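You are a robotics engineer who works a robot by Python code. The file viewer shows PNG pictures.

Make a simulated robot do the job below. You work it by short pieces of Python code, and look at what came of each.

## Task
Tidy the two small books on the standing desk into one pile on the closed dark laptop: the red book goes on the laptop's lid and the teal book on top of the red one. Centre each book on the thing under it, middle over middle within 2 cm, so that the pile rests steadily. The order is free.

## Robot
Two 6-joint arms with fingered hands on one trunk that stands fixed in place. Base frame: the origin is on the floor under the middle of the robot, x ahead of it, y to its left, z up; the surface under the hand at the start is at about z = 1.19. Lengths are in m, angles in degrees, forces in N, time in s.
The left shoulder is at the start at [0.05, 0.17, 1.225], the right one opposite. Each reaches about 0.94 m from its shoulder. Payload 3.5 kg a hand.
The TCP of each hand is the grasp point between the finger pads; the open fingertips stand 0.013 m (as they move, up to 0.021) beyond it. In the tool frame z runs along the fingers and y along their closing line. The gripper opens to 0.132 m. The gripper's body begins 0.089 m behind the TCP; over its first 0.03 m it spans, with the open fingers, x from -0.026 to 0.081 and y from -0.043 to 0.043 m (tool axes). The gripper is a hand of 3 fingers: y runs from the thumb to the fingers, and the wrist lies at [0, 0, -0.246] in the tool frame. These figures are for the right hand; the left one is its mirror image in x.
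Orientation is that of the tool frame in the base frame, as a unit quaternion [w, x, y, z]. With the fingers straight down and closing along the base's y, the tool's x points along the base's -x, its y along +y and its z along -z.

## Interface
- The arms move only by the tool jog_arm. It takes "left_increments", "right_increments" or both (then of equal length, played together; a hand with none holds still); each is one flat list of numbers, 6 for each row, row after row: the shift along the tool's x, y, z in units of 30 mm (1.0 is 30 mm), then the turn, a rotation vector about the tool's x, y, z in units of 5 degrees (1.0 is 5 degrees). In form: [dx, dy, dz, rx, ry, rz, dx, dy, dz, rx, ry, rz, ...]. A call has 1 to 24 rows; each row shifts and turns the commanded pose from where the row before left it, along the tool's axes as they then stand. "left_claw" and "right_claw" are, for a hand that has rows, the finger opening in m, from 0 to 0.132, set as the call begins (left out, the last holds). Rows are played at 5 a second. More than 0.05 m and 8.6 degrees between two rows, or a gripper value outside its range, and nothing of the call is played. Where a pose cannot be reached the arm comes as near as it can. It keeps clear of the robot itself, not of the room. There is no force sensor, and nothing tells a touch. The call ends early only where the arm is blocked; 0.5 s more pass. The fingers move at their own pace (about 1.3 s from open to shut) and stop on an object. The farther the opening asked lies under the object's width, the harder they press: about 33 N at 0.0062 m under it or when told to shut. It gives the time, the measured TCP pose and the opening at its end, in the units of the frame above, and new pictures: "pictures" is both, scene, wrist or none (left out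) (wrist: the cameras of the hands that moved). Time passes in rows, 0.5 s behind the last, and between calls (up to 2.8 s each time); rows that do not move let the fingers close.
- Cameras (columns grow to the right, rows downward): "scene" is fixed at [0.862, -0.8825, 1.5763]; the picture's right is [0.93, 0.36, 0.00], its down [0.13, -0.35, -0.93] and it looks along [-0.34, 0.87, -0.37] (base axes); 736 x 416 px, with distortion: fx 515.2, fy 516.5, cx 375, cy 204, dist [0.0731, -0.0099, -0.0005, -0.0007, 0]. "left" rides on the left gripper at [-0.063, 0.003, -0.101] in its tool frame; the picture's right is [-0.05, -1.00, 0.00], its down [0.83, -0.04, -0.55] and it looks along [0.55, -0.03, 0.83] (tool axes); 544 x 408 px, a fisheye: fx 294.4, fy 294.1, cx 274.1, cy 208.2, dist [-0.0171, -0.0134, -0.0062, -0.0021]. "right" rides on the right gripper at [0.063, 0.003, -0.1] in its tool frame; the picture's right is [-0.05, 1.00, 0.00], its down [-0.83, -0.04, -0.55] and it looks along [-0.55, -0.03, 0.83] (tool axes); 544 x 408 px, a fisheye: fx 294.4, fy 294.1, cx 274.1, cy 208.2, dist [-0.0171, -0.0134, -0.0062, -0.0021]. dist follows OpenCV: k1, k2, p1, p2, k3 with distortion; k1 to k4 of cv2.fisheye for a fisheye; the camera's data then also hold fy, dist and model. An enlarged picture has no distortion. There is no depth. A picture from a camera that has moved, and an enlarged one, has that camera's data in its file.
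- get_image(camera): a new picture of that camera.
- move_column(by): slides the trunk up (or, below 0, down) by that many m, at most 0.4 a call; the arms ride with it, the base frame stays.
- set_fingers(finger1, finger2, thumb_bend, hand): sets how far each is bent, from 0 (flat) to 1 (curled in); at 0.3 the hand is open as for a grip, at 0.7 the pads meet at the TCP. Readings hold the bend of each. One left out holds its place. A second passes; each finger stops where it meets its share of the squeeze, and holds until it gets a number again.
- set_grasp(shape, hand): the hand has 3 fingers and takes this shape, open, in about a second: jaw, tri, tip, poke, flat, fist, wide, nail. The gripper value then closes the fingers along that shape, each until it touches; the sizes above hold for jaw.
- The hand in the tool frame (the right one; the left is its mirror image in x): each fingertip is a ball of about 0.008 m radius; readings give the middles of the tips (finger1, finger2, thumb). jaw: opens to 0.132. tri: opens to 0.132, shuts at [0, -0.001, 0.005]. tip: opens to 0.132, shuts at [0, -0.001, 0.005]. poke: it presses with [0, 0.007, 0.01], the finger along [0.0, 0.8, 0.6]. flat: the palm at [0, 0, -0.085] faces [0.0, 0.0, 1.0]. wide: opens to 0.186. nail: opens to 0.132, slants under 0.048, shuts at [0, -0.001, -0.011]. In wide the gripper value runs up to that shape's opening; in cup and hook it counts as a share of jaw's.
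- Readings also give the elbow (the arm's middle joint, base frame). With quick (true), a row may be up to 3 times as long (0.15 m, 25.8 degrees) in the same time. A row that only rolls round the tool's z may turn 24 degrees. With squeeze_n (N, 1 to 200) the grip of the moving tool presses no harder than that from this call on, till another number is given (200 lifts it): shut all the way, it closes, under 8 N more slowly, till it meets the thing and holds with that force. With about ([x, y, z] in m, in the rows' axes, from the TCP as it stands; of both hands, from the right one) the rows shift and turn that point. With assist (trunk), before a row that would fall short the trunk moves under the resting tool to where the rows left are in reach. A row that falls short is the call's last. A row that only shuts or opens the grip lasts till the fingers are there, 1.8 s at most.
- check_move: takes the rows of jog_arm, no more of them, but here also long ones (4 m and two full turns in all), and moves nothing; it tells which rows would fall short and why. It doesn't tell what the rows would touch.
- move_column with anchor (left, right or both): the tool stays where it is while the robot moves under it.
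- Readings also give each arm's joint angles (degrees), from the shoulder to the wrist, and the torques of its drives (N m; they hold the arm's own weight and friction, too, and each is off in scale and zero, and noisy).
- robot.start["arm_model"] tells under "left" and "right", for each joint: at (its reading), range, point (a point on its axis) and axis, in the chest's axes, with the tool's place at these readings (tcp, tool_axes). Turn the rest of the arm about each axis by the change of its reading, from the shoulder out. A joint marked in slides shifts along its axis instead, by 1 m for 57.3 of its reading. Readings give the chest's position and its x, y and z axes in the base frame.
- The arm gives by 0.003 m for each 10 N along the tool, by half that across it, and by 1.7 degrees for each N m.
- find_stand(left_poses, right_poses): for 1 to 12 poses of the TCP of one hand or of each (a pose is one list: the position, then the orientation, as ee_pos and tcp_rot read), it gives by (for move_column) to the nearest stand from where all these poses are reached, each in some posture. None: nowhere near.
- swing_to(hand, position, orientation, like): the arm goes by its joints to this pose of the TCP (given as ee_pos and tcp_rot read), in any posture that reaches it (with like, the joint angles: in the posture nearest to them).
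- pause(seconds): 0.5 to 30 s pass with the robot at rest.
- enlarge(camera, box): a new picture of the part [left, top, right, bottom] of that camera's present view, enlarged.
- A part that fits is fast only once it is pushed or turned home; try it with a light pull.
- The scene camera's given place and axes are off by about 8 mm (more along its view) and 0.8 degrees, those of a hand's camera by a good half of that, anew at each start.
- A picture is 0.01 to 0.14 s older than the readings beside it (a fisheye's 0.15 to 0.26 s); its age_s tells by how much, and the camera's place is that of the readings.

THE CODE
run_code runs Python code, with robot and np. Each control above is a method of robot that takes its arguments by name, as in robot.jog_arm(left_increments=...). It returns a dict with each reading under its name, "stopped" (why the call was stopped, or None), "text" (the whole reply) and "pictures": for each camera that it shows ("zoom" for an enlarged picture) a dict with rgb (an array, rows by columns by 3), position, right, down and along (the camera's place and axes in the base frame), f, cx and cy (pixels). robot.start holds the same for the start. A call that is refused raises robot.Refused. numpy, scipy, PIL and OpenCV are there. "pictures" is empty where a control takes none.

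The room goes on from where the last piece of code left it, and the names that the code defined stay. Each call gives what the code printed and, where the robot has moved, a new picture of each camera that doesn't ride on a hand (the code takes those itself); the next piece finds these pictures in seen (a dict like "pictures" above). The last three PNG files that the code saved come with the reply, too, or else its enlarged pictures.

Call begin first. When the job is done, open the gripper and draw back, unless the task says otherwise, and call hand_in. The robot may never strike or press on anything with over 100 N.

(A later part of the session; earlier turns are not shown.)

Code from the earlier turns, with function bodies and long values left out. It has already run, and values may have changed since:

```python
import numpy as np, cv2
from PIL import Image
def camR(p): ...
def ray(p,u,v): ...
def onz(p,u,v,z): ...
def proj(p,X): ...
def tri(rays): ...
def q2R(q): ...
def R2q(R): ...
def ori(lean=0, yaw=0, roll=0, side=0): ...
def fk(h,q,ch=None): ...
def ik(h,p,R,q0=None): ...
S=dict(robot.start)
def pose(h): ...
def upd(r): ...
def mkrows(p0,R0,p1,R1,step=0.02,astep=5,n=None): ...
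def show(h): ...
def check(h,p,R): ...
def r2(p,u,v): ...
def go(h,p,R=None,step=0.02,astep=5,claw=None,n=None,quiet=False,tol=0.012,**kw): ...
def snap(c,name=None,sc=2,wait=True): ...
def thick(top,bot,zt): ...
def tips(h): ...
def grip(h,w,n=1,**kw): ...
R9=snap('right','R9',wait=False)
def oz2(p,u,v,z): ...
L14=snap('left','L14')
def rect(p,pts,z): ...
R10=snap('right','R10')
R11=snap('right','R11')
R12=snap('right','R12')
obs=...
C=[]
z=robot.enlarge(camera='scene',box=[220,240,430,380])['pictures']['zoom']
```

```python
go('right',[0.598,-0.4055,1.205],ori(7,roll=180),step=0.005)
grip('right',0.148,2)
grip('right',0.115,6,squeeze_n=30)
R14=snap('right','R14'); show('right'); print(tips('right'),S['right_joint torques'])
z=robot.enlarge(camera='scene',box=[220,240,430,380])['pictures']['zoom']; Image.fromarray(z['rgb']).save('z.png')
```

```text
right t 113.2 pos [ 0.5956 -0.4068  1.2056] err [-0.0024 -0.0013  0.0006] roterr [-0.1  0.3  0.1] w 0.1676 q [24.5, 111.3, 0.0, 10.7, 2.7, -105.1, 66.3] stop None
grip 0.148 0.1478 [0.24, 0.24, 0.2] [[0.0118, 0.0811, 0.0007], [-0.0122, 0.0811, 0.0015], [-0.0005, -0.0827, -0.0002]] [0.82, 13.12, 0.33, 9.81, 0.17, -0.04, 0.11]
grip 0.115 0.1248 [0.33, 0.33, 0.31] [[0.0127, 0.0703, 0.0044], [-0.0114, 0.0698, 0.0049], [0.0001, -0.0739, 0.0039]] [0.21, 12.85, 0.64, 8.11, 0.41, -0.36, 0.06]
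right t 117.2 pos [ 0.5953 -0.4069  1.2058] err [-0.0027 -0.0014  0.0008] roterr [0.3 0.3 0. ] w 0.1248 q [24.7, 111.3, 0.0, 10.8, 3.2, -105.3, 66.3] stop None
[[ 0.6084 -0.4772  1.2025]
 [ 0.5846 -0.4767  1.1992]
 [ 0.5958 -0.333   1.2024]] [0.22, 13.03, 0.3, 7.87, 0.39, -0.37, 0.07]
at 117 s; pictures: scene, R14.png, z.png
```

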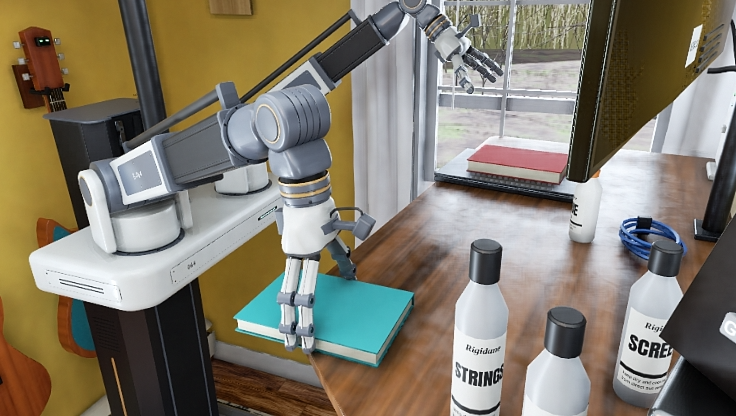

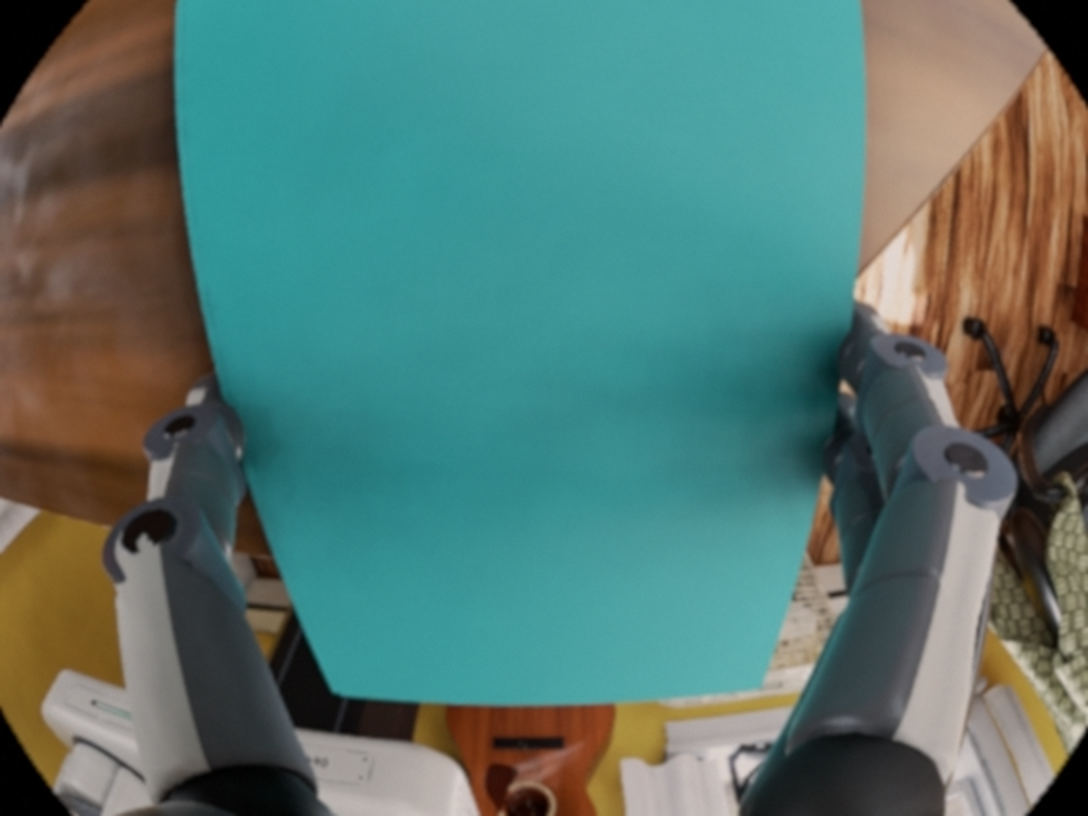

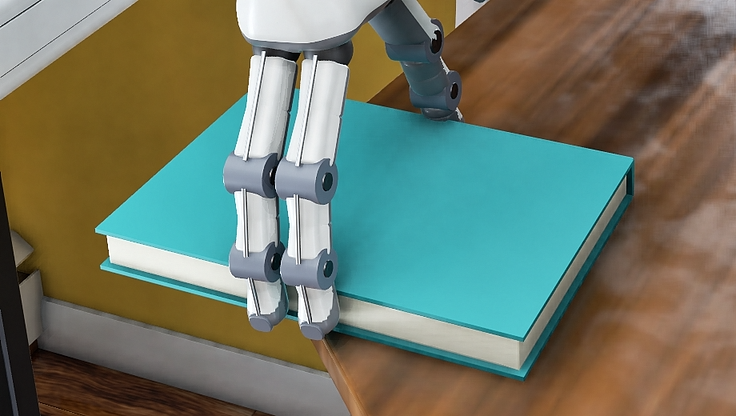

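```python
go('right',[0.600,-0.4035,1.222],ori(7,roll=180),step=0.004)
R15=snap('right','R15'); show('right'); print(S['right_fingertips'],S['right_joint torques'])
z=robot.enlarge(camera='scene',box=[220,240,430,380])['pictures']['zoom']; Image.fromarray(z['rgb']).save('z.png')
```

```text
right t 119.2 pos [ 0.5958 -0.403   1.2224] err [-0.0042  0.0005  0.0004] roterr [0.1 0.3 0.1] w 0.1249 q [24.2, 112.8, 0.0, 11.1, 3.0, -106.7, 66.7] stop None
right t 120.0 pos [ 0.5959 -0.403   1.222 ] err [-0.0041  0.0005  0.    ] roterr [0.1 0.5 0. ] w 0.1249 q [24.2, 112.8, 0.0, 11.1, 3.0, -106.7, 66.7] stop None
[[0.0127, 0.0703, 0.0044], [-0.0114, 0.0698, 0.0049], [0.0001, -0.0739, 0.0039]] [1.03, 15.84, 0.38, 11.37, 0.22, 0.02, 0.11]
at 120 s; pictures: scene, R15.png, z.png
```

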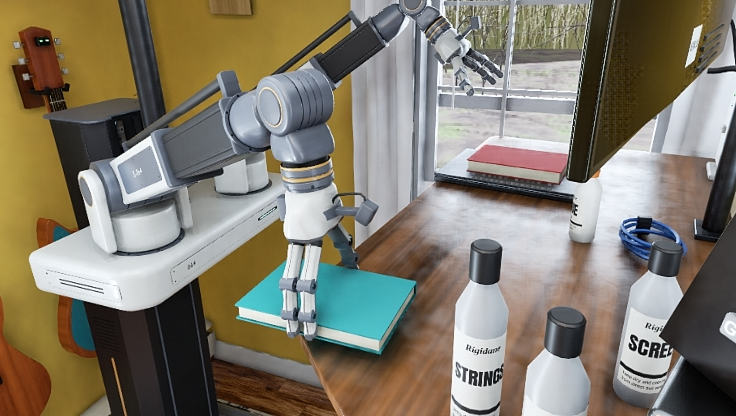

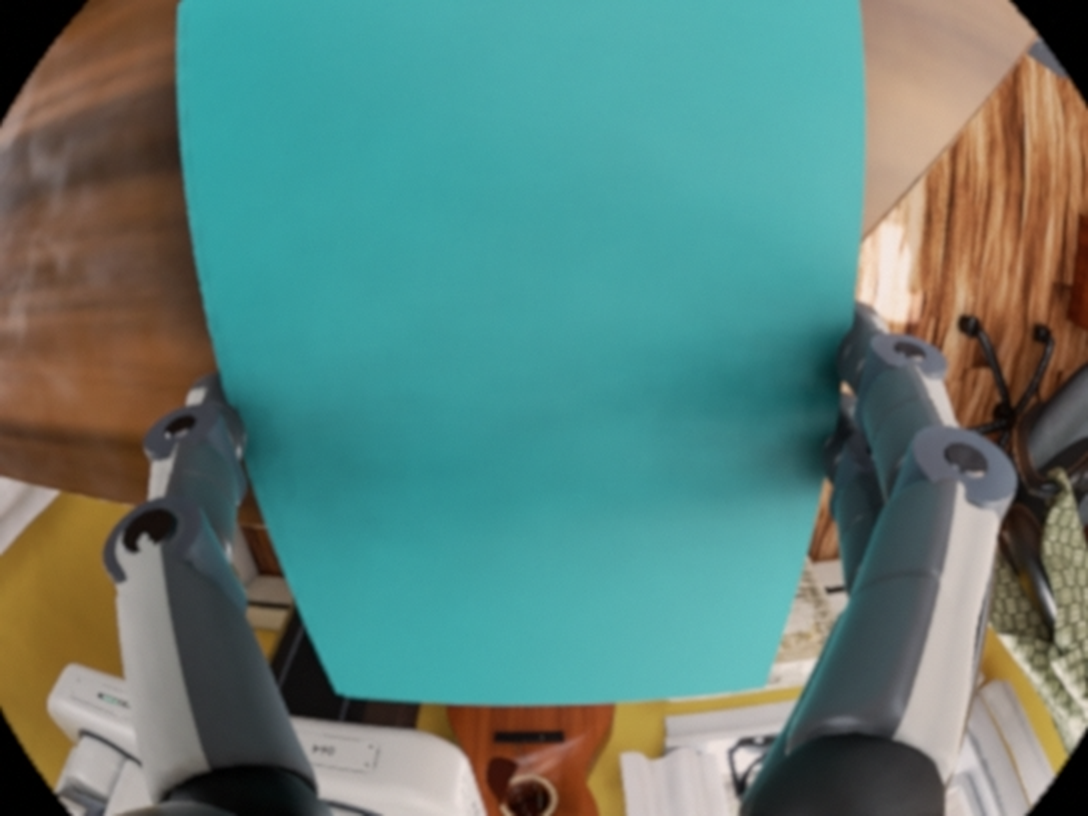

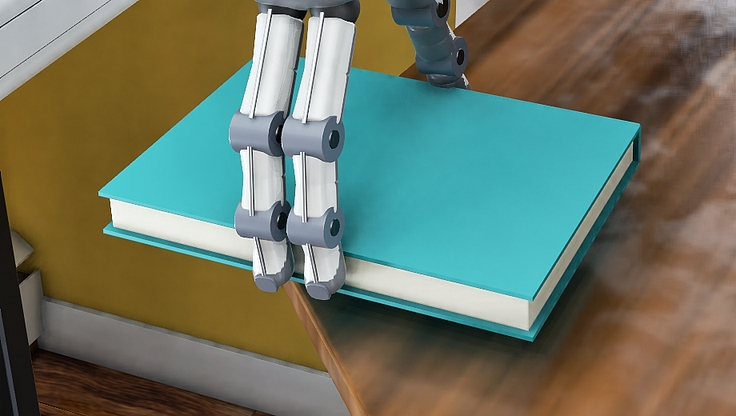

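```python
go('right',[0.65,-0.30,1.235],ori(7,roll=180),step=0.012)
go('right',[0.684,-0.09,1.235],ori(7,roll=180),step=0.013)
go('right',[0.684,-0.09,1.213],ori(7,roll=180),step=0.005); t0=S['right_joint torques']; print(t0)
for zz in (1.209,1.207,1.205,1.203,1.201):
    go('right',[0.684,-0.09,zz],ori(7,roll=180),step=0.003); t=S['right_joint torques']; print('  ',t)
    if t[1]<t0[1]-2: break
R16=snap('right','R16'); show('right'); print(S['right_fingertips'],S['right_joint torques'])
z=robot.enlarge(camera='scene',box=[360,140,560,280])['pictures']['zoom']; Image.fromarray(z['rgb']).save('z.png')
```

```text
right t 122.5 pos [ 0.6464 -0.2985  1.2361] err [-0.0036  0.0015  0.0011] roterr [ 0.   0.5 -0.1] w 0.125 q [12.8, 113.4, 0.0, 12.2, 1.6, -106.9, 77.7] stop None
right t 126.5 pos [ 0.6815 -0.0874  1.2376] err [-0.0025  0.0026  0.0026] roterr [0.1 0.5 0. ] w 0.1249 q [-7.7, 112.6, 0.0, 13.5, -0.9, -105.9, 97.4] stop None
right t 127.9 pos [ 0.6798 -0.0864  1.2139] err [-0.0042  0.0036  0.0009] roterr [0.1 0.5 0. ] w 0.1249 q [-7.8, 110.7, 0.0, 13.1, -0.8, -104.1, 97.5] stop None
[0.93, 16.76, 0.52, 11.13, 0.16, 0.09, 0.11]
right t 128.6 pos [ 0.6818 -0.0879  1.2096] err [-0.0022  0.0021  0.0006] roterr [0.1 0.5 0. ] w 0.1249 q [-7.8, 110.4, 0.0, 13.0, -0.8, -103.7, 97.5] stop None
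   [1.03, 16.7, 0.28, 10.5, 0.11, 0.06, 0.12]
right t 129.3 pos [ 0.6814 -0.0874  1.2087] err [-0.0026  0.0026  0.0017] roterr [0.1 0.5 0. ] w 0.1249 q [-7.8, 110.3, 0.0, 13.0, -0.8, -103.6, 97.5] stop None
   [0.85, 16.83, 0.34, 10.67, 0.09, 0.14, 0.1]
right t 129.7 pos [ 0.6811 -0.0871  1.2075] err [-0.0029  0.0029  0.0025] roterr [0.1 0.2 0. ] w 0.1249 q [-7.8, 110.1, 0.0, 12.9, -0.8, -103.4, 97.5] stop None
   [1.37, 16.7, 0.45, 9.96, 0.14, -0.18, 0.07]
right t 130.1 pos [ 0.6811 -0.0872  1.2072] err [-0.0029  0.0028  0.0042] roterr [ 0.2  0.2 -0.1] w 0.1249 q [-7.7, 110.1, 0.0, 12.9, -0.7, -103.4, 97.5] stop None
   [1.39, 14.6, 0.2, 9.77, 0.08, 0.07, 0.03]
right t 130.9 pos [ 0.6822 -0.0881  1.2062] err [-0.0018  0.0019  0.0032] roterr [0.5 0.3 0.1] w 0.1249 q [-7.6, 110.1, 0.0, 12.9, -0.4, -103.3, 97.5] stop None
[[0.0127, 0.0703, 0.0044], [-0.0114, 0.0698, 0.0049], [0.0001, -0.0739, 0.0039]] [0.58, 14.23, 0.06, 8.1, 0.22, -0.37, 0.07]
at 131 s; pictures: scene, R16.png, z.png
```

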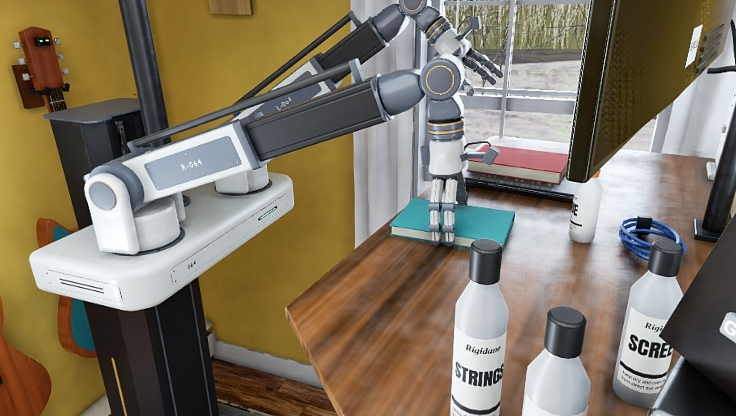

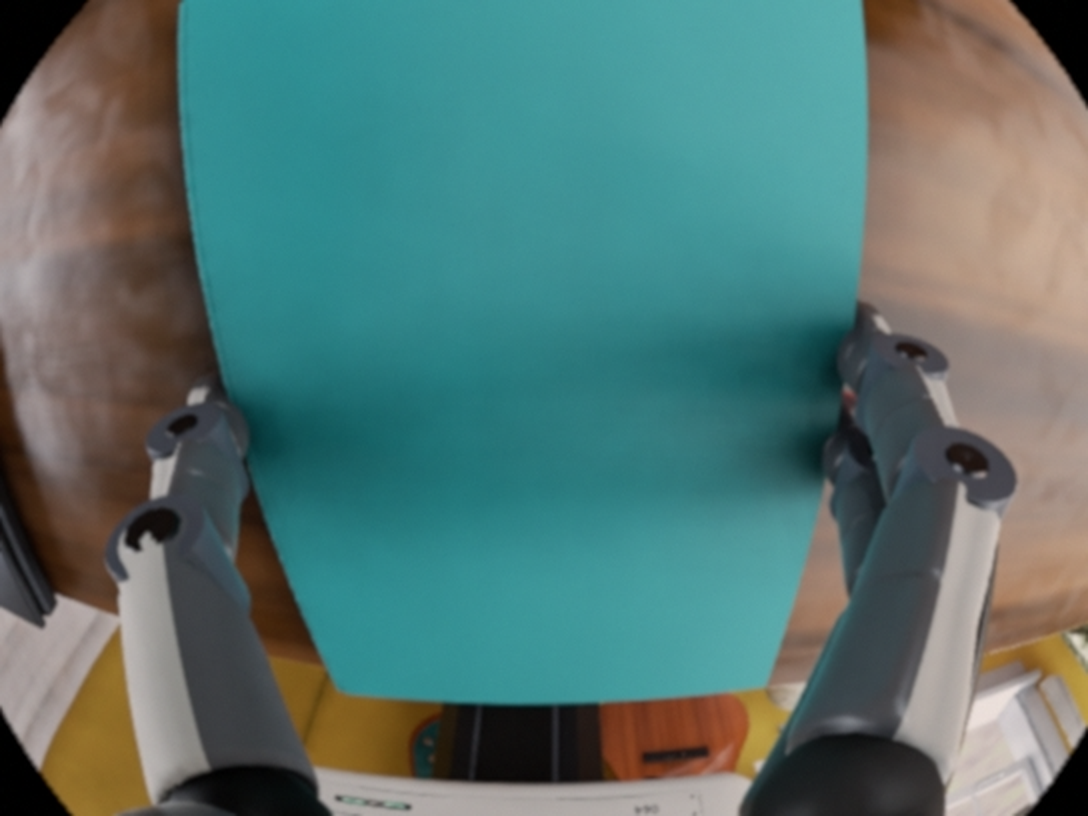

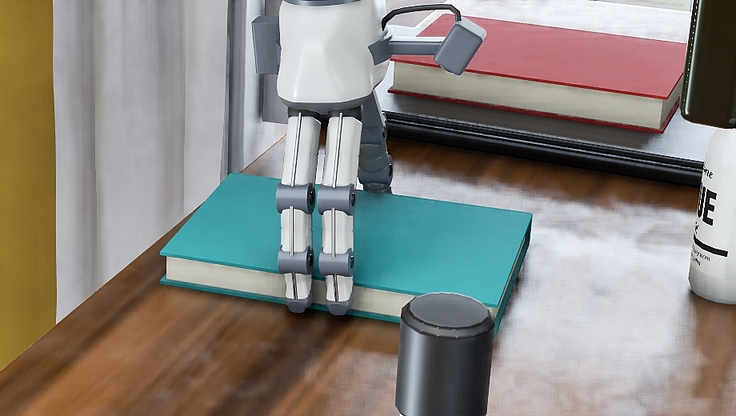

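```python
grip('right',0.14,2); grip('right',0.168,3)
go('right',[0.68,-0.09,1.26],ori(10,roll=180),step=0.01)
go('right',[0.60,-0.22,1.35],ori(40,roll=180))
go('right',[0.52,-0.42,1.37],ori(48,roll=180))
go('left',[0.67,0.06,1.36],ori(44))
L15=snap('left','L15')
go('left',[0.675,-0.085,1.34],ori(40))
L16=snap('left','L16')
```

```text
grip 0.14 0.1406 [0.26, 0.27, 0.24] [[0.0132, 0.079, 0.003], [-0.0118, 0.0779, 0.0036], [-0.0005, -0.0792, 0.0025]] [1.04, 17.85, 0.25, 12.05, 0.13, -0.16, 0.12]
grip 0.168 0.1691 [0.15, 0.13, 0.0] [[0.0114, 0.0901, -0.0061], [-0.0118, 0.0923, -0.0068], [-0.0004, -0.0932, -0.0081]] [0.96, 15.59, 0.35, 10.38, 0.13, -0.04, 0.12]
right t 137.3 pos [ 0.6787 -0.0872  1.2616] err [-0.0013  0.0028  0.0016] roterr [ 0.   0.4 -0. ] w 0.1691 q [-7.9, 114.9, 0.0, 13.2, -1.3, -105.3, 97.4] stop None
right t 139.6 pos [ 0.5997 -0.219   1.3529] err [-0.0003  0.001   0.0029] roterr [0.1 0.4 0. ] w 0.1691 q [7.2, 128.4, 0.0, 4.7, 4.7, -88.9, 84.4] stop None
right t 142.2 pos [ 0.5172 -0.418   1.372 ] err [-0.0028  0.002   0.002 ] roterr [-0.   0.2  0.1] w 0.1691 q [41.0, 129.2, 0.0, 3.9, 29.1, -89.6, 59.3] stop None
left t 144.8 pos [0.6681 0.0596 1.3572] err [-0.0019 -0.0004 -0.0028] roterr [ 0. -0.  0.] w 0.169 q [-13.8, 123.5, 0.0, 7.6, -9.8, -80.4, 101.7] stop None
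left t 148.3 pos [ 0.6742 -0.0846  1.3378] err [-0.0008  0.0004 -0.0022] roterr [ 0.1 -0.1  0.4] w 0.1691 q [-28.8, 119.3, 0.0, 10.8, -18.4, -83.3, 115.3] stop None
at 149 s; pictures: scene, L15.png, L16.png
```

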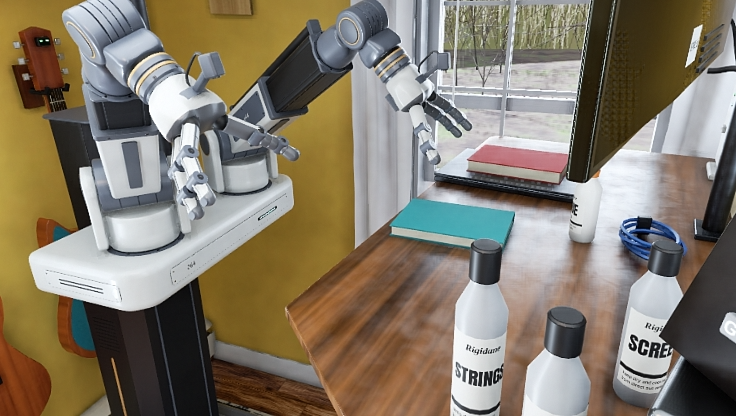

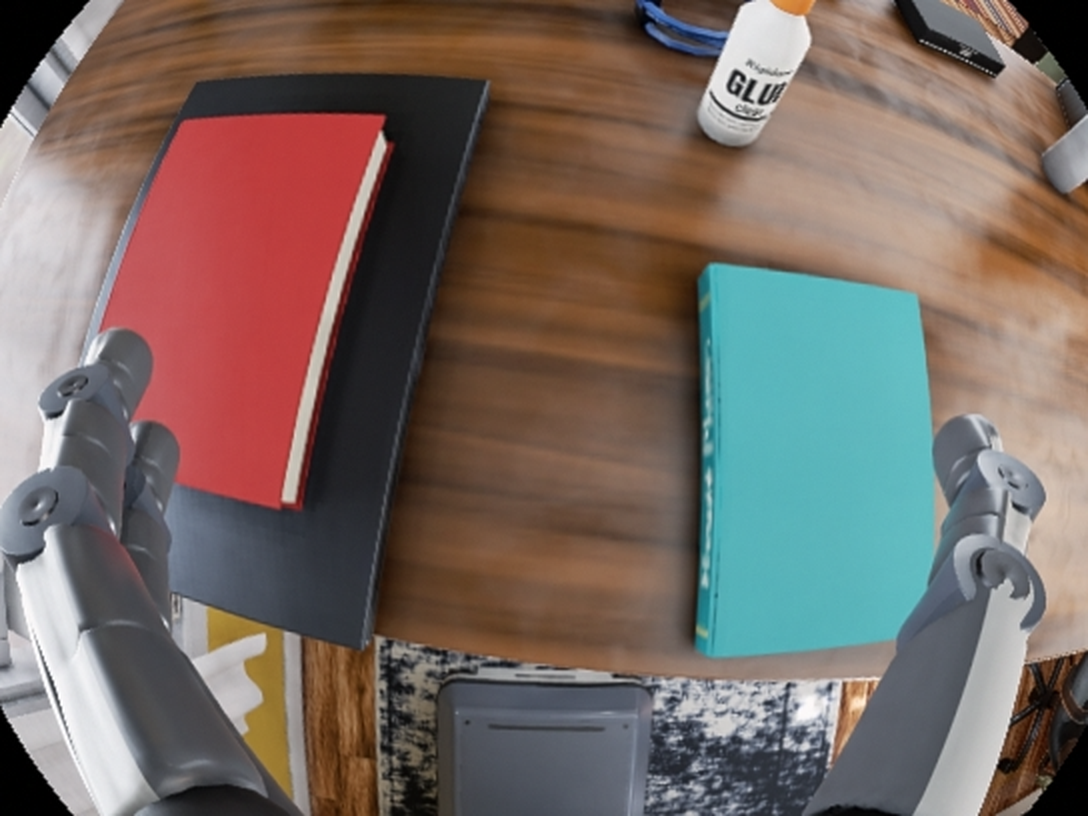

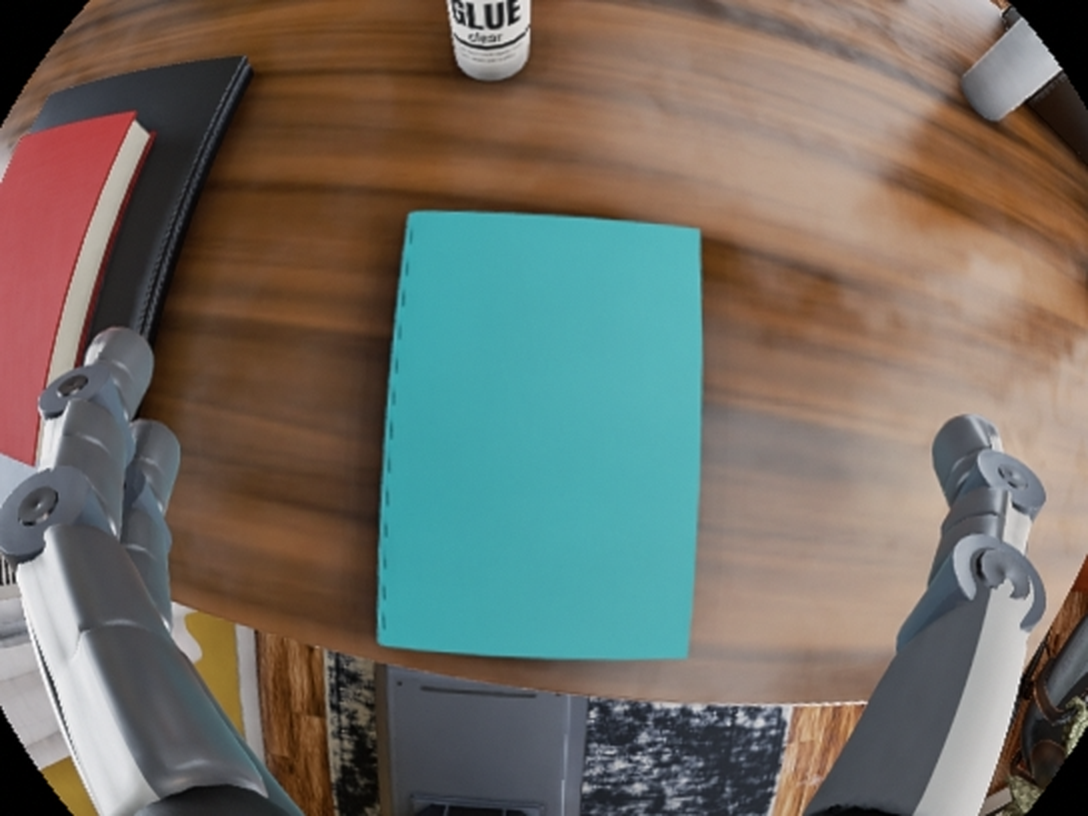

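```python
TC=rect(L16,[(378,643),(687,658),(700,229),(409,212)],1.2125)
print('red fr',tri([r2(L14,673,227),r2(L15,386,115),r2(L16,136,111)]),'red nr',tri([r2(L14,677,636),r2(L15,280,508),r2(L16,33,466)]))
print('teal fr',tri([r2(L15,917,294),r2(L16,700,229)]))
for p,R in [([0.747,0.225,1.253],ori(15,-6.5,side=1.4)),([0.747,0.225,1.275],ori(16,-6.5,side=1.4))]: print(ik('left',np.array(p),R))
c=TC.mean(0); gx,gy=c[0]+0.002,c[1]+0.003; print(gx,gy)
go('left',[gx,gy,1.25],ori(15,side=1.4),claw=0.166)
go('left',[gx,gy,1.222],ori(15,side=1.4),step=0.008)
go('left',[gx,gy,1.2085],ori(15,side=1.4),step=0.005)
L17=snap('left','L17'); show('left'); print(tips('left'),S['left_joint torques'])
z=robot.enlarge(camera='scene',box=[370,160,540,270])['pictures']['zoom']; Image.fromarray(z['rgb']).save('z.png')
```

```text
centre [ 0.6778 -0.0877  1.2125] sides [0.1334 0.1932 0.1343 0.1925] yaw -0.2
red fr (array([0.8377, 0.1452, 1.2421]), [0.0006613723267517362, 0.0011461732102572143, 0.000686897382052231]) red nr (array([0.6426, 0.1677, 1.2419]), [0.000489425849305465, 0.0009001794314863499, 0.0005195583528376005])
teal fr (array([ 0.7731, -0.1549,  1.2138]), [0.0002871240534738201, 0.00028712405347416583])
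(array([  5.1, 112.4,   0. ,  15.3,   1.7, -97.5,  78.6]), True)
(array([  5.2, 114.1,   0. ,  15.5,   1.9, -98.2,  78.6]), True)
0.6798408249642733 -0.08470871346070363
left t 150.9 pos [ 0.6814 -0.0851  1.2476] err [ 0.0016 -0.0004 -0.0024] roterr [ 0.1 -0.1 -0. ] w 0.1657 q [-24.6, 112.4, 0.0, 14.5, -7.6, -99.1, 112.4] stop None
left t 152.7 pos [ 0.6818 -0.0853  1.2209] err [ 0.002  -0.0006 -0.0011] roterr [ 0.1 -0.2 -0. ] w 0.1657 q [-24.7, 110.2, 0.0, 13.9, -7.5, -96.9, 112.7] stop None
left t 153.6 pos [ 0.6803 -0.086   1.2066] err [ 0.0005 -0.0013 -0.0019] roterr [ 0.1 -0.1 -0. ] w 0.1657 q [-24.8, 109.1, 0.0, 13.7, -7.6, -95.8, 112.9] stop None
left t 154.4 pos [ 0.6804 -0.0861  1.2071] err [ 0.0006 -0.0014 -0.0014] roterr [ 0.1 -0.2 -0. ] w 0.1657 q [-24.8, 109.1, 0.0, 13.7, -7.5, -95.8, 112.9] stop None
[[ 0.6904  0.0045  1.2184]
 [ 0.6672  0.0047  1.2126]
 [ 0.6788 -0.1775  1.2111]] [0.59, 14.51, -0.04, 7.68, -0.16, 0.2, -0.03]
at 154 s; pictures: scene, L17.png, z.png
```

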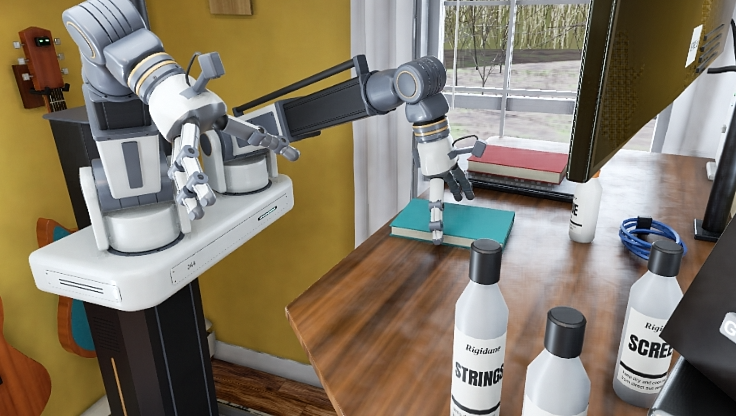

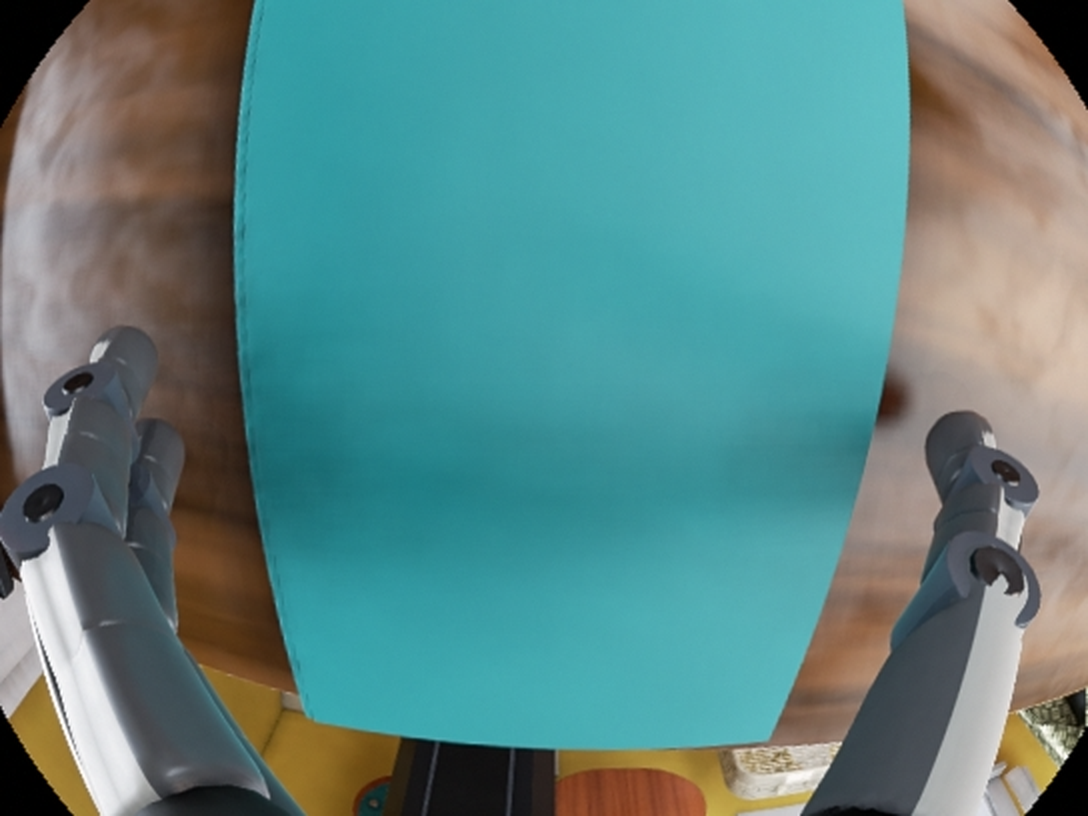

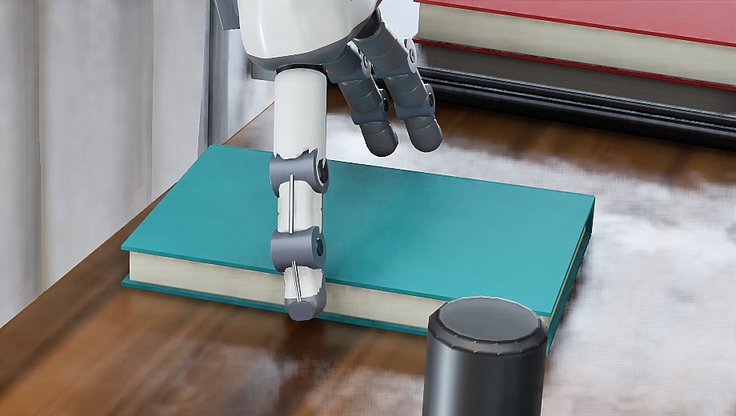

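```python
go('left',[gx,gy,1.2072],ori(15,side=1.4),step=0.005)
grip('left',0.148,2)
grip('left',0.115,6,squeeze_n=30)
L18=snap('left','L18'); show('left'); print(tips('left'),S['left_joint torques'])
z=robot.enlarge(camera='scene',box=[370,160,540,270])['pictures']['zoom']; Image.fromarray(z['rgb']).save('z.png')
```

```text
left t 154.9 pos [ 0.6796 -0.085   1.2065] err [-0.0002 -0.0003 -0.0007] roterr [ 0.1 -0.2 -0. ] w 0.1657 q [-24.7, 109.0, 0.0, 13.6, -7.5, -95.7, 112.9] stop None
grip 0.148 0.1438 [0.23, 0.23, 0.23] [[-0.012, 0.0827, 0.0013], [0.0126, 0.0819, 0.0012], [0.0, -0.083, -0.0012]] [0.39, 14.82, 0.18, 8.02, -0.14, 0.21, -0.05]
grip 0.115 0.1247 [0.33, 0.33, 0.31] [[-0.0124, 0.0693, 0.005], [0.0119, 0.0684, 0.005], [0.0004, -0.0752, 0.003]] [-0.45, 14.01, -0.14, 7.86, -0.07, 0.11, -0.05]
left t 159.2 pos [ 0.6796 -0.0847  1.207 ] err [-0.0002  0.     -0.0002] roterr [-0.6 -0.1 -0.1] w 0.1247 q [-24.5, 109.1, 0.0, 13.6, -7.0, -95.6, 112.8] stop None
[[ 0.693  -0.0154  1.2064]
 [ 0.6696 -0.0162  1.2001]
 [ 0.6798 -0.1598  1.2029]] [-0.32, 13.1, 0.07, 8.12, -0.07, 0.12, -0.09]
at 159 s; pictures: scene, L18.png, z.png
```

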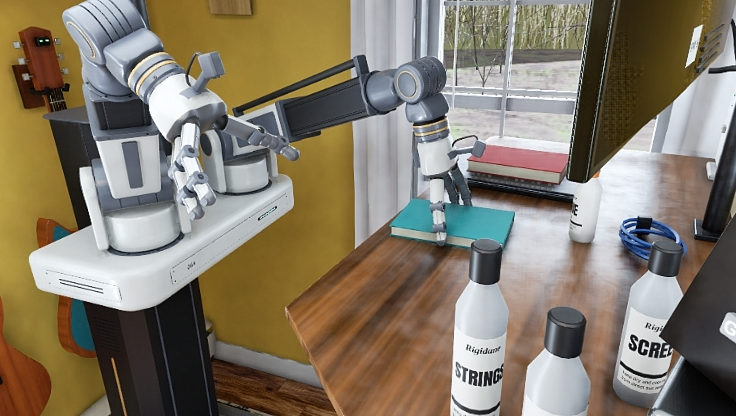

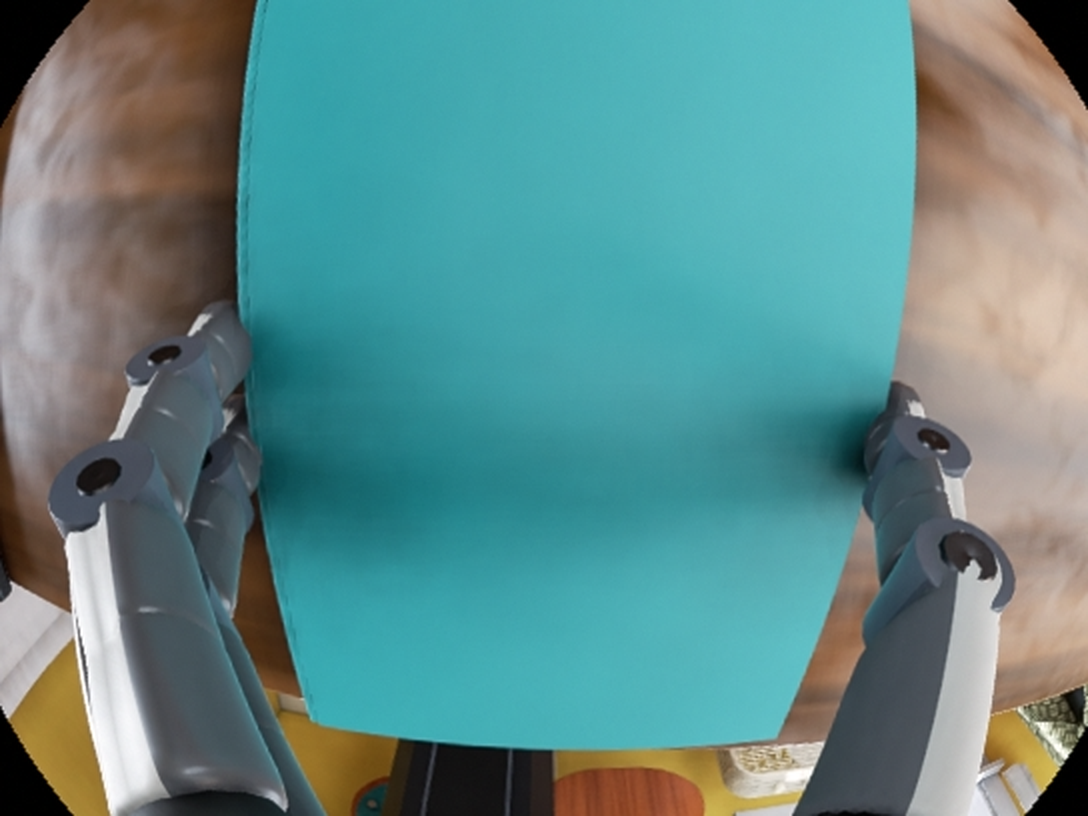

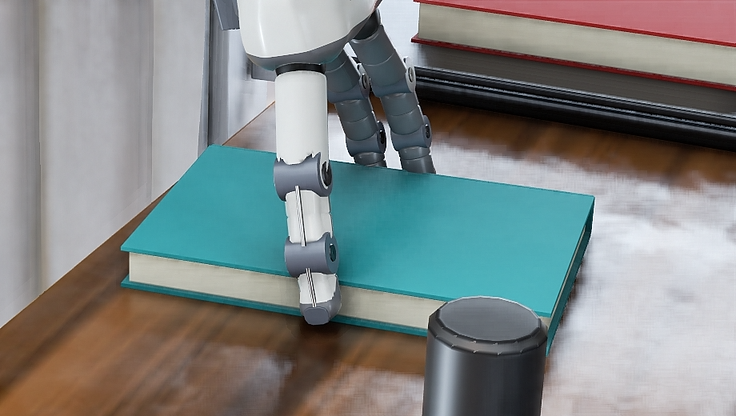

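```python
go('left',[gx,gy,1.224],ori(15,side=1.0),step=0.004)
upd(robot.pause(seconds=1.5))
L19=snap('left','L19'); show('left'); print(S['left_fingertips'],S['left_joint torques'])
z=robot.enlarge(camera='scene',box=[370,160,540,270])['pictures']['zoom']; Image.fromarray(z['rgb']).save('z.png')
```

```text
left t 160.8 pos [ 0.6809 -0.0848  1.2221] err [ 0.0011 -0.0001 -0.0019] roterr [ 0.  -0.2  0. ] w 0.1247 q [-24.6, 110.3, 0.0, 13.9, -7.2, -96.8, 112.8] stop None
left t 163.1 pos [ 0.6809 -0.0848  1.2221] err [ 0.0011 -0.0001 -0.0019] roterr [ 0.  -0.2  0. ] w 0.1247 q [-24.6, 110.3, 0.0, 13.9, -7.2, -96.8, 112.8] stop None
[[-0.0124, 0.0677, 0.0057], [0.0122, 0.0668, 0.0048], [0.0004, -0.0747, 0.0043]] [0.83, 17.21, 0.64, 9.7, -0.26, 0.41, -0.02]
at 163 s; pictures: scene, L19.png, z.png
```

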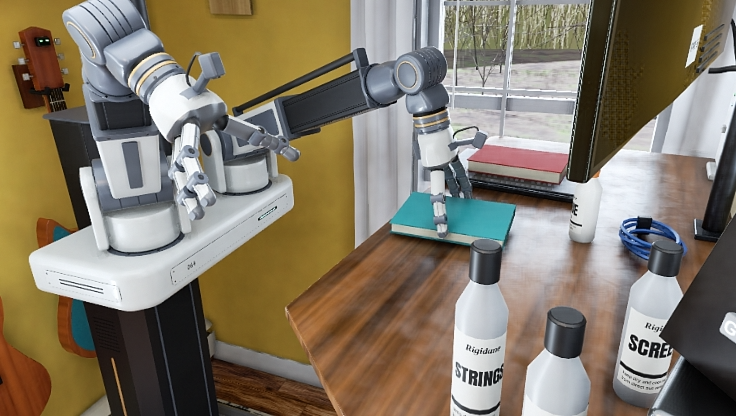

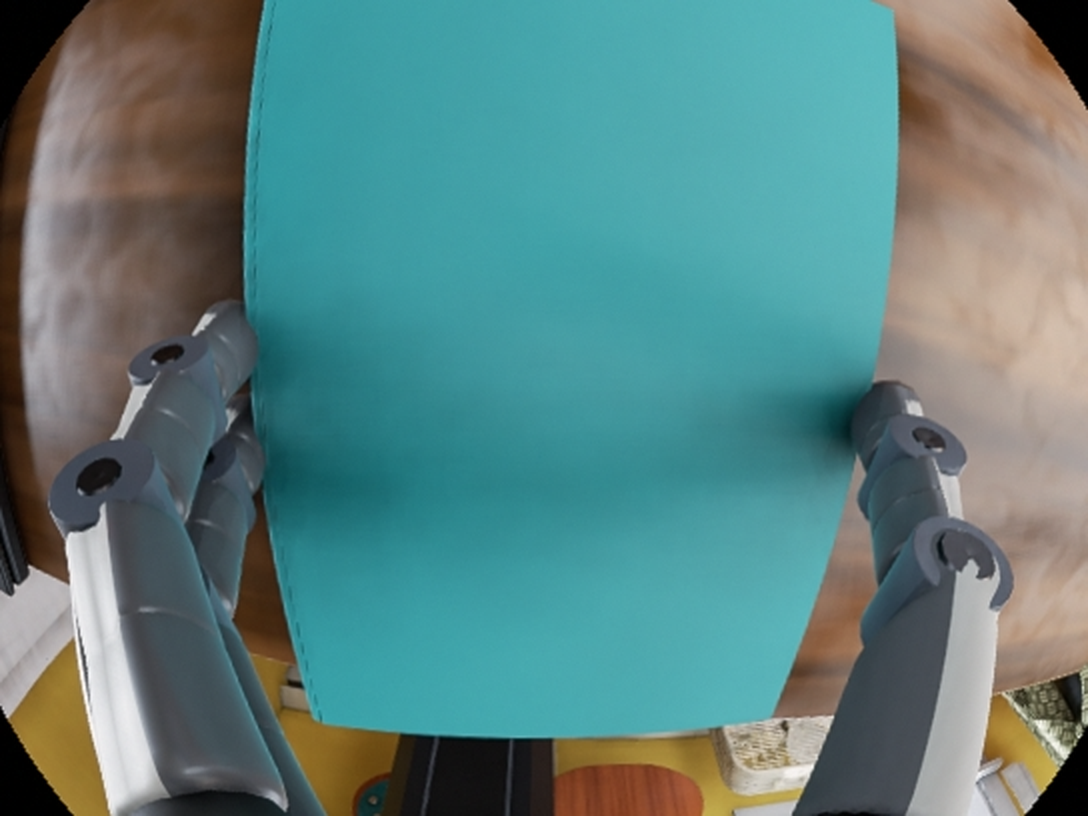

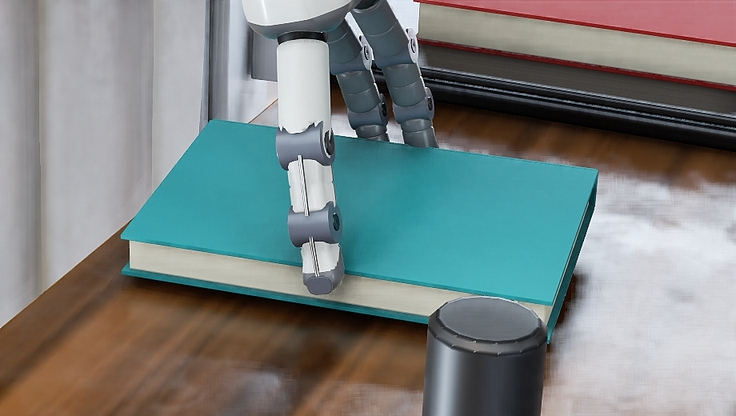

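```python
for zz in (1.219,1.216,1.213):
    go('left',[gx,gy,zz],ori(15,side=0.5),step=0.003); t=S['left_joint torques']; print('  ',t)
L20=snap('left','L20'); show('left'); print(S['left_fingertips'],S['left_joint torques'])
z=robot.enlarge(camera='scene',box=[370,160,540,270])['pictures']['zoom']; Image.fromarray(z['rgb']).save('z.png')
```

```text
left t 163.8 pos [ 0.6795 -0.0849  1.2168] err [-0.0003 -0.0002 -0.0022] roterr [ 0.2 -0.3 -0. ] w 0.1247 q [-24.4, 110.0, 0.0, 13.7, -6.8, -96.1, 112.8] stop None
   [0.38, 16.71, -0.01, 9.7, -0.15, 0.49, -0.06]
left t 164.5 pos [ 0.681  -0.0844  1.2153] err [ 0.0012  0.0003 -0.0007] roterr [ 0.1 -0.3 -0. ] w 0.1245 q [-24.4, 109.8, 0.0, 13.7, -6.7, -95.9, 112.8] stop None
   [1.1, 15.81, 0.1, 9.26, -0.3, 0.46, -0.08]
left t 165.2 pos [ 0.6812 -0.0849  1.2131] err [ 0.0014 -0.0002  0.0001] roterr [-0.4 -0.5  0. ] w 0.1245 q [-24.2, 109.7, 0.0, 13.6, -6.3, -95.6, 112.8] stop None
   [-0.06, 12.59, 0.25, 6.92, 0.05, -0.15, -0.1]
left t 166.0 pos [ 0.6812 -0.0849  1.2128] err [ 0.0014 -0.0002 -0.0002] roterr [-0.7 -0.2  0.1] w 0.1245 q [-24.1, 109.7, 0.0, 13.6, -6.0, -95.6, 112.8] stop None
[[-0.0124, 0.0677, 0.0057], [0.0122, 0.0668, 0.0048], [0.0004, -0.0747, 0.0043]] [-0.91, 12.44, 0.29, 6.17, -0.03, -0.32, -0.16]
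at 166 s; pictures: scene, L20.png, z.png
```

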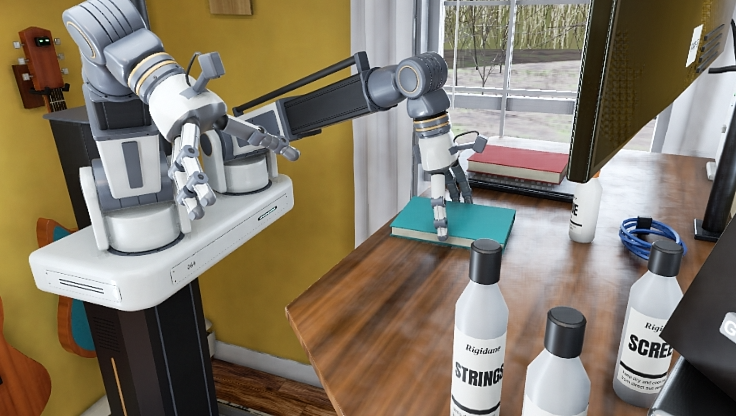

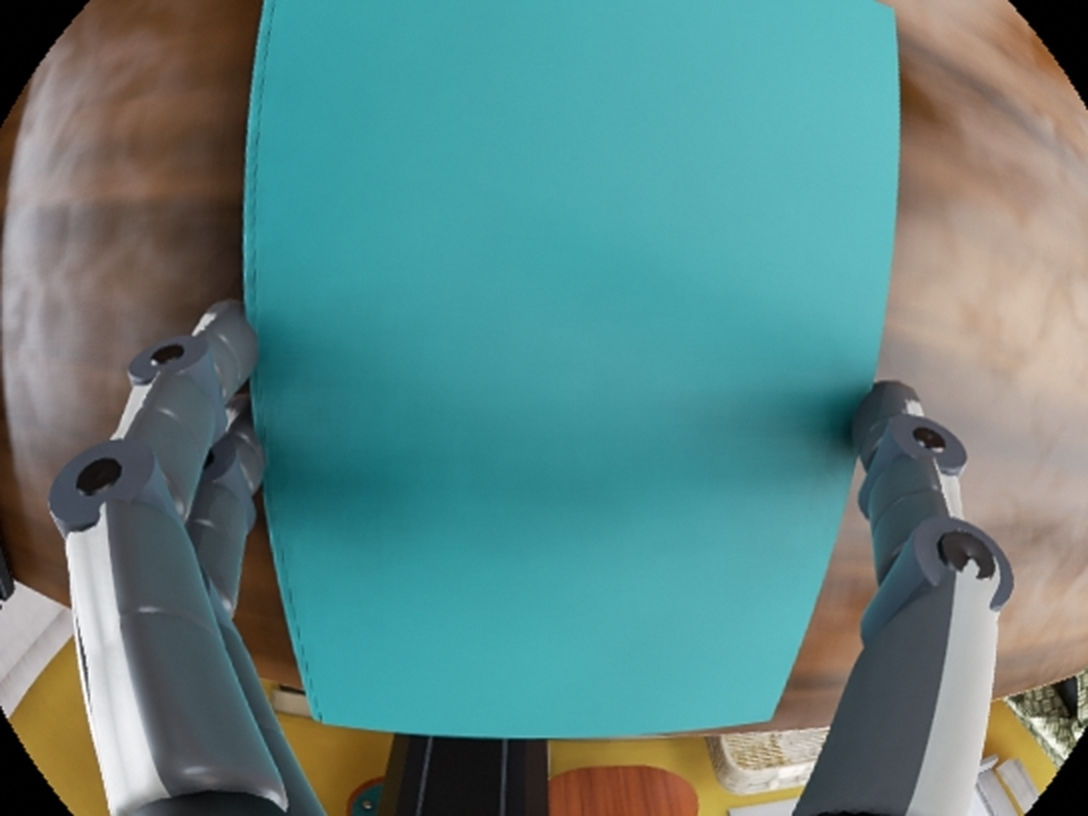

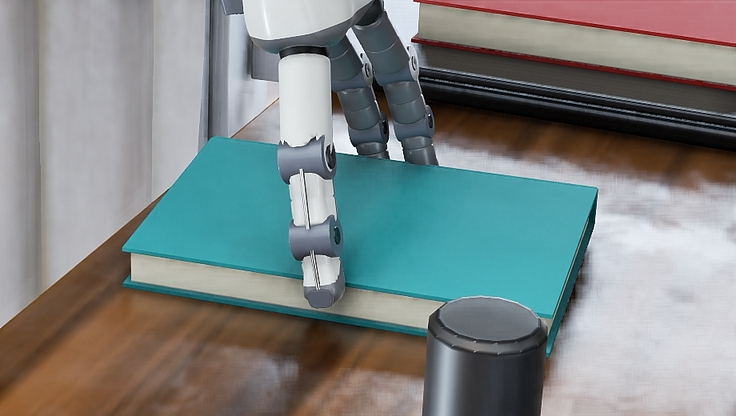

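```python
go('left',[gx,gy,1.2125],ori(15,side=-1.2),step=0.003)
grip('left',0.138,2); grip('left',0.16,3)
go('left',[gx-0.001,gy-0.001,1.2078],ori(14,side=1.8),step=0.003)
grip('left',0.142,3); show('left'); print(tips('left'))
L21=snap('left','L21'); show('left'); print(tips('left'),S['left_joint torques'])
z=robot.enlarge(camera='scene',box=[370,160,540,270])['pictures']['zoom']; Image.fromarray(z['rgb']).save('z.png')
```

```text
left t 166.5 pos [ 0.6805 -0.0836  1.2114] err [ 0.0007  0.0011 -0.0011] roterr [-0.4  0.2  0.1] w 0.1245 q [-23.6, 109.6, 0.0, 13.5, -4.5, -95.3, 112.8] stop None
grip 0.138 0.1337 [0.27, 0.27, 0.27] [[-0.0119, 0.0777, 0.0042], [0.0121, 0.0769, 0.0031], [-0.0001, -0.0786, 0.0031]] [0.48, 14.55, 0.43, 8.1, -0.13, 0.18, -0.04]
grip 0.16 0.1572 [0.17, 0.17, 0.11] [[-0.0116, 0.088, -0.0037], [0.0125, 0.0881, -0.003], [0.0, -0.0887, -0.003]] [0.11, 15.11, -0.04, 8.17, -0.16, 0.23, -0.04]
left t 174.0 pos [ 0.6805 -0.0866  1.2053] err [ 0.0017 -0.0009 -0.0025] roterr [ 0.3 -0.3  0. ] w 0.1572 q [-24.8, 109.0, 0.0, 13.9, -7.6, -96.8, 112.8] stop None
grip 0.142 0.1416 [0.26, 0.25, 0.22] [[-0.0117, 0.0791, 0.0035], [0.0118, 0.0787, 0.0024], [0.0004, -0.0797, 0.0022]] [0.41, 15.12, 0.07, 8.15, -0.21, 0.12, 0.02]
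left t 175.3 pos [ 0.68   -0.0868  1.2051] err [ 0.0012 -0.0011 -0.0027] roterr [ 0.3 -0.3  0. ] w 0.1416 q [-24.8, 109.0, 0.0, 13.9, -7.6, -96.8, 112.8] stop None
[[ 0.6922 -0.0077  1.2075]
 [ 0.6691 -0.008   1.2027]
 [ 0.6802 -0.1664  1.2   ]]
left t 176.1 pos [ 0.68   -0.0868  1.2052] err [ 0.0012 -0.0011 -0.0026] roterr [ 0.3 -0.3  0. ] w 0.1414 q [-24.8, 109.0, 0.0, 13.9, -7.6, -96.8, 112.8] stop None
[[ 0.6922 -0.0082  1.2092]
 [ 0.6691 -0.0076  1.2022]
 [ 0.6802 -0.1664  1.2001]] [0.09, 15.09, 0.23, 8.05, -0.2, 0.24, -0.04]
at 176 s; pictures: scene, L21.png, z.png
```

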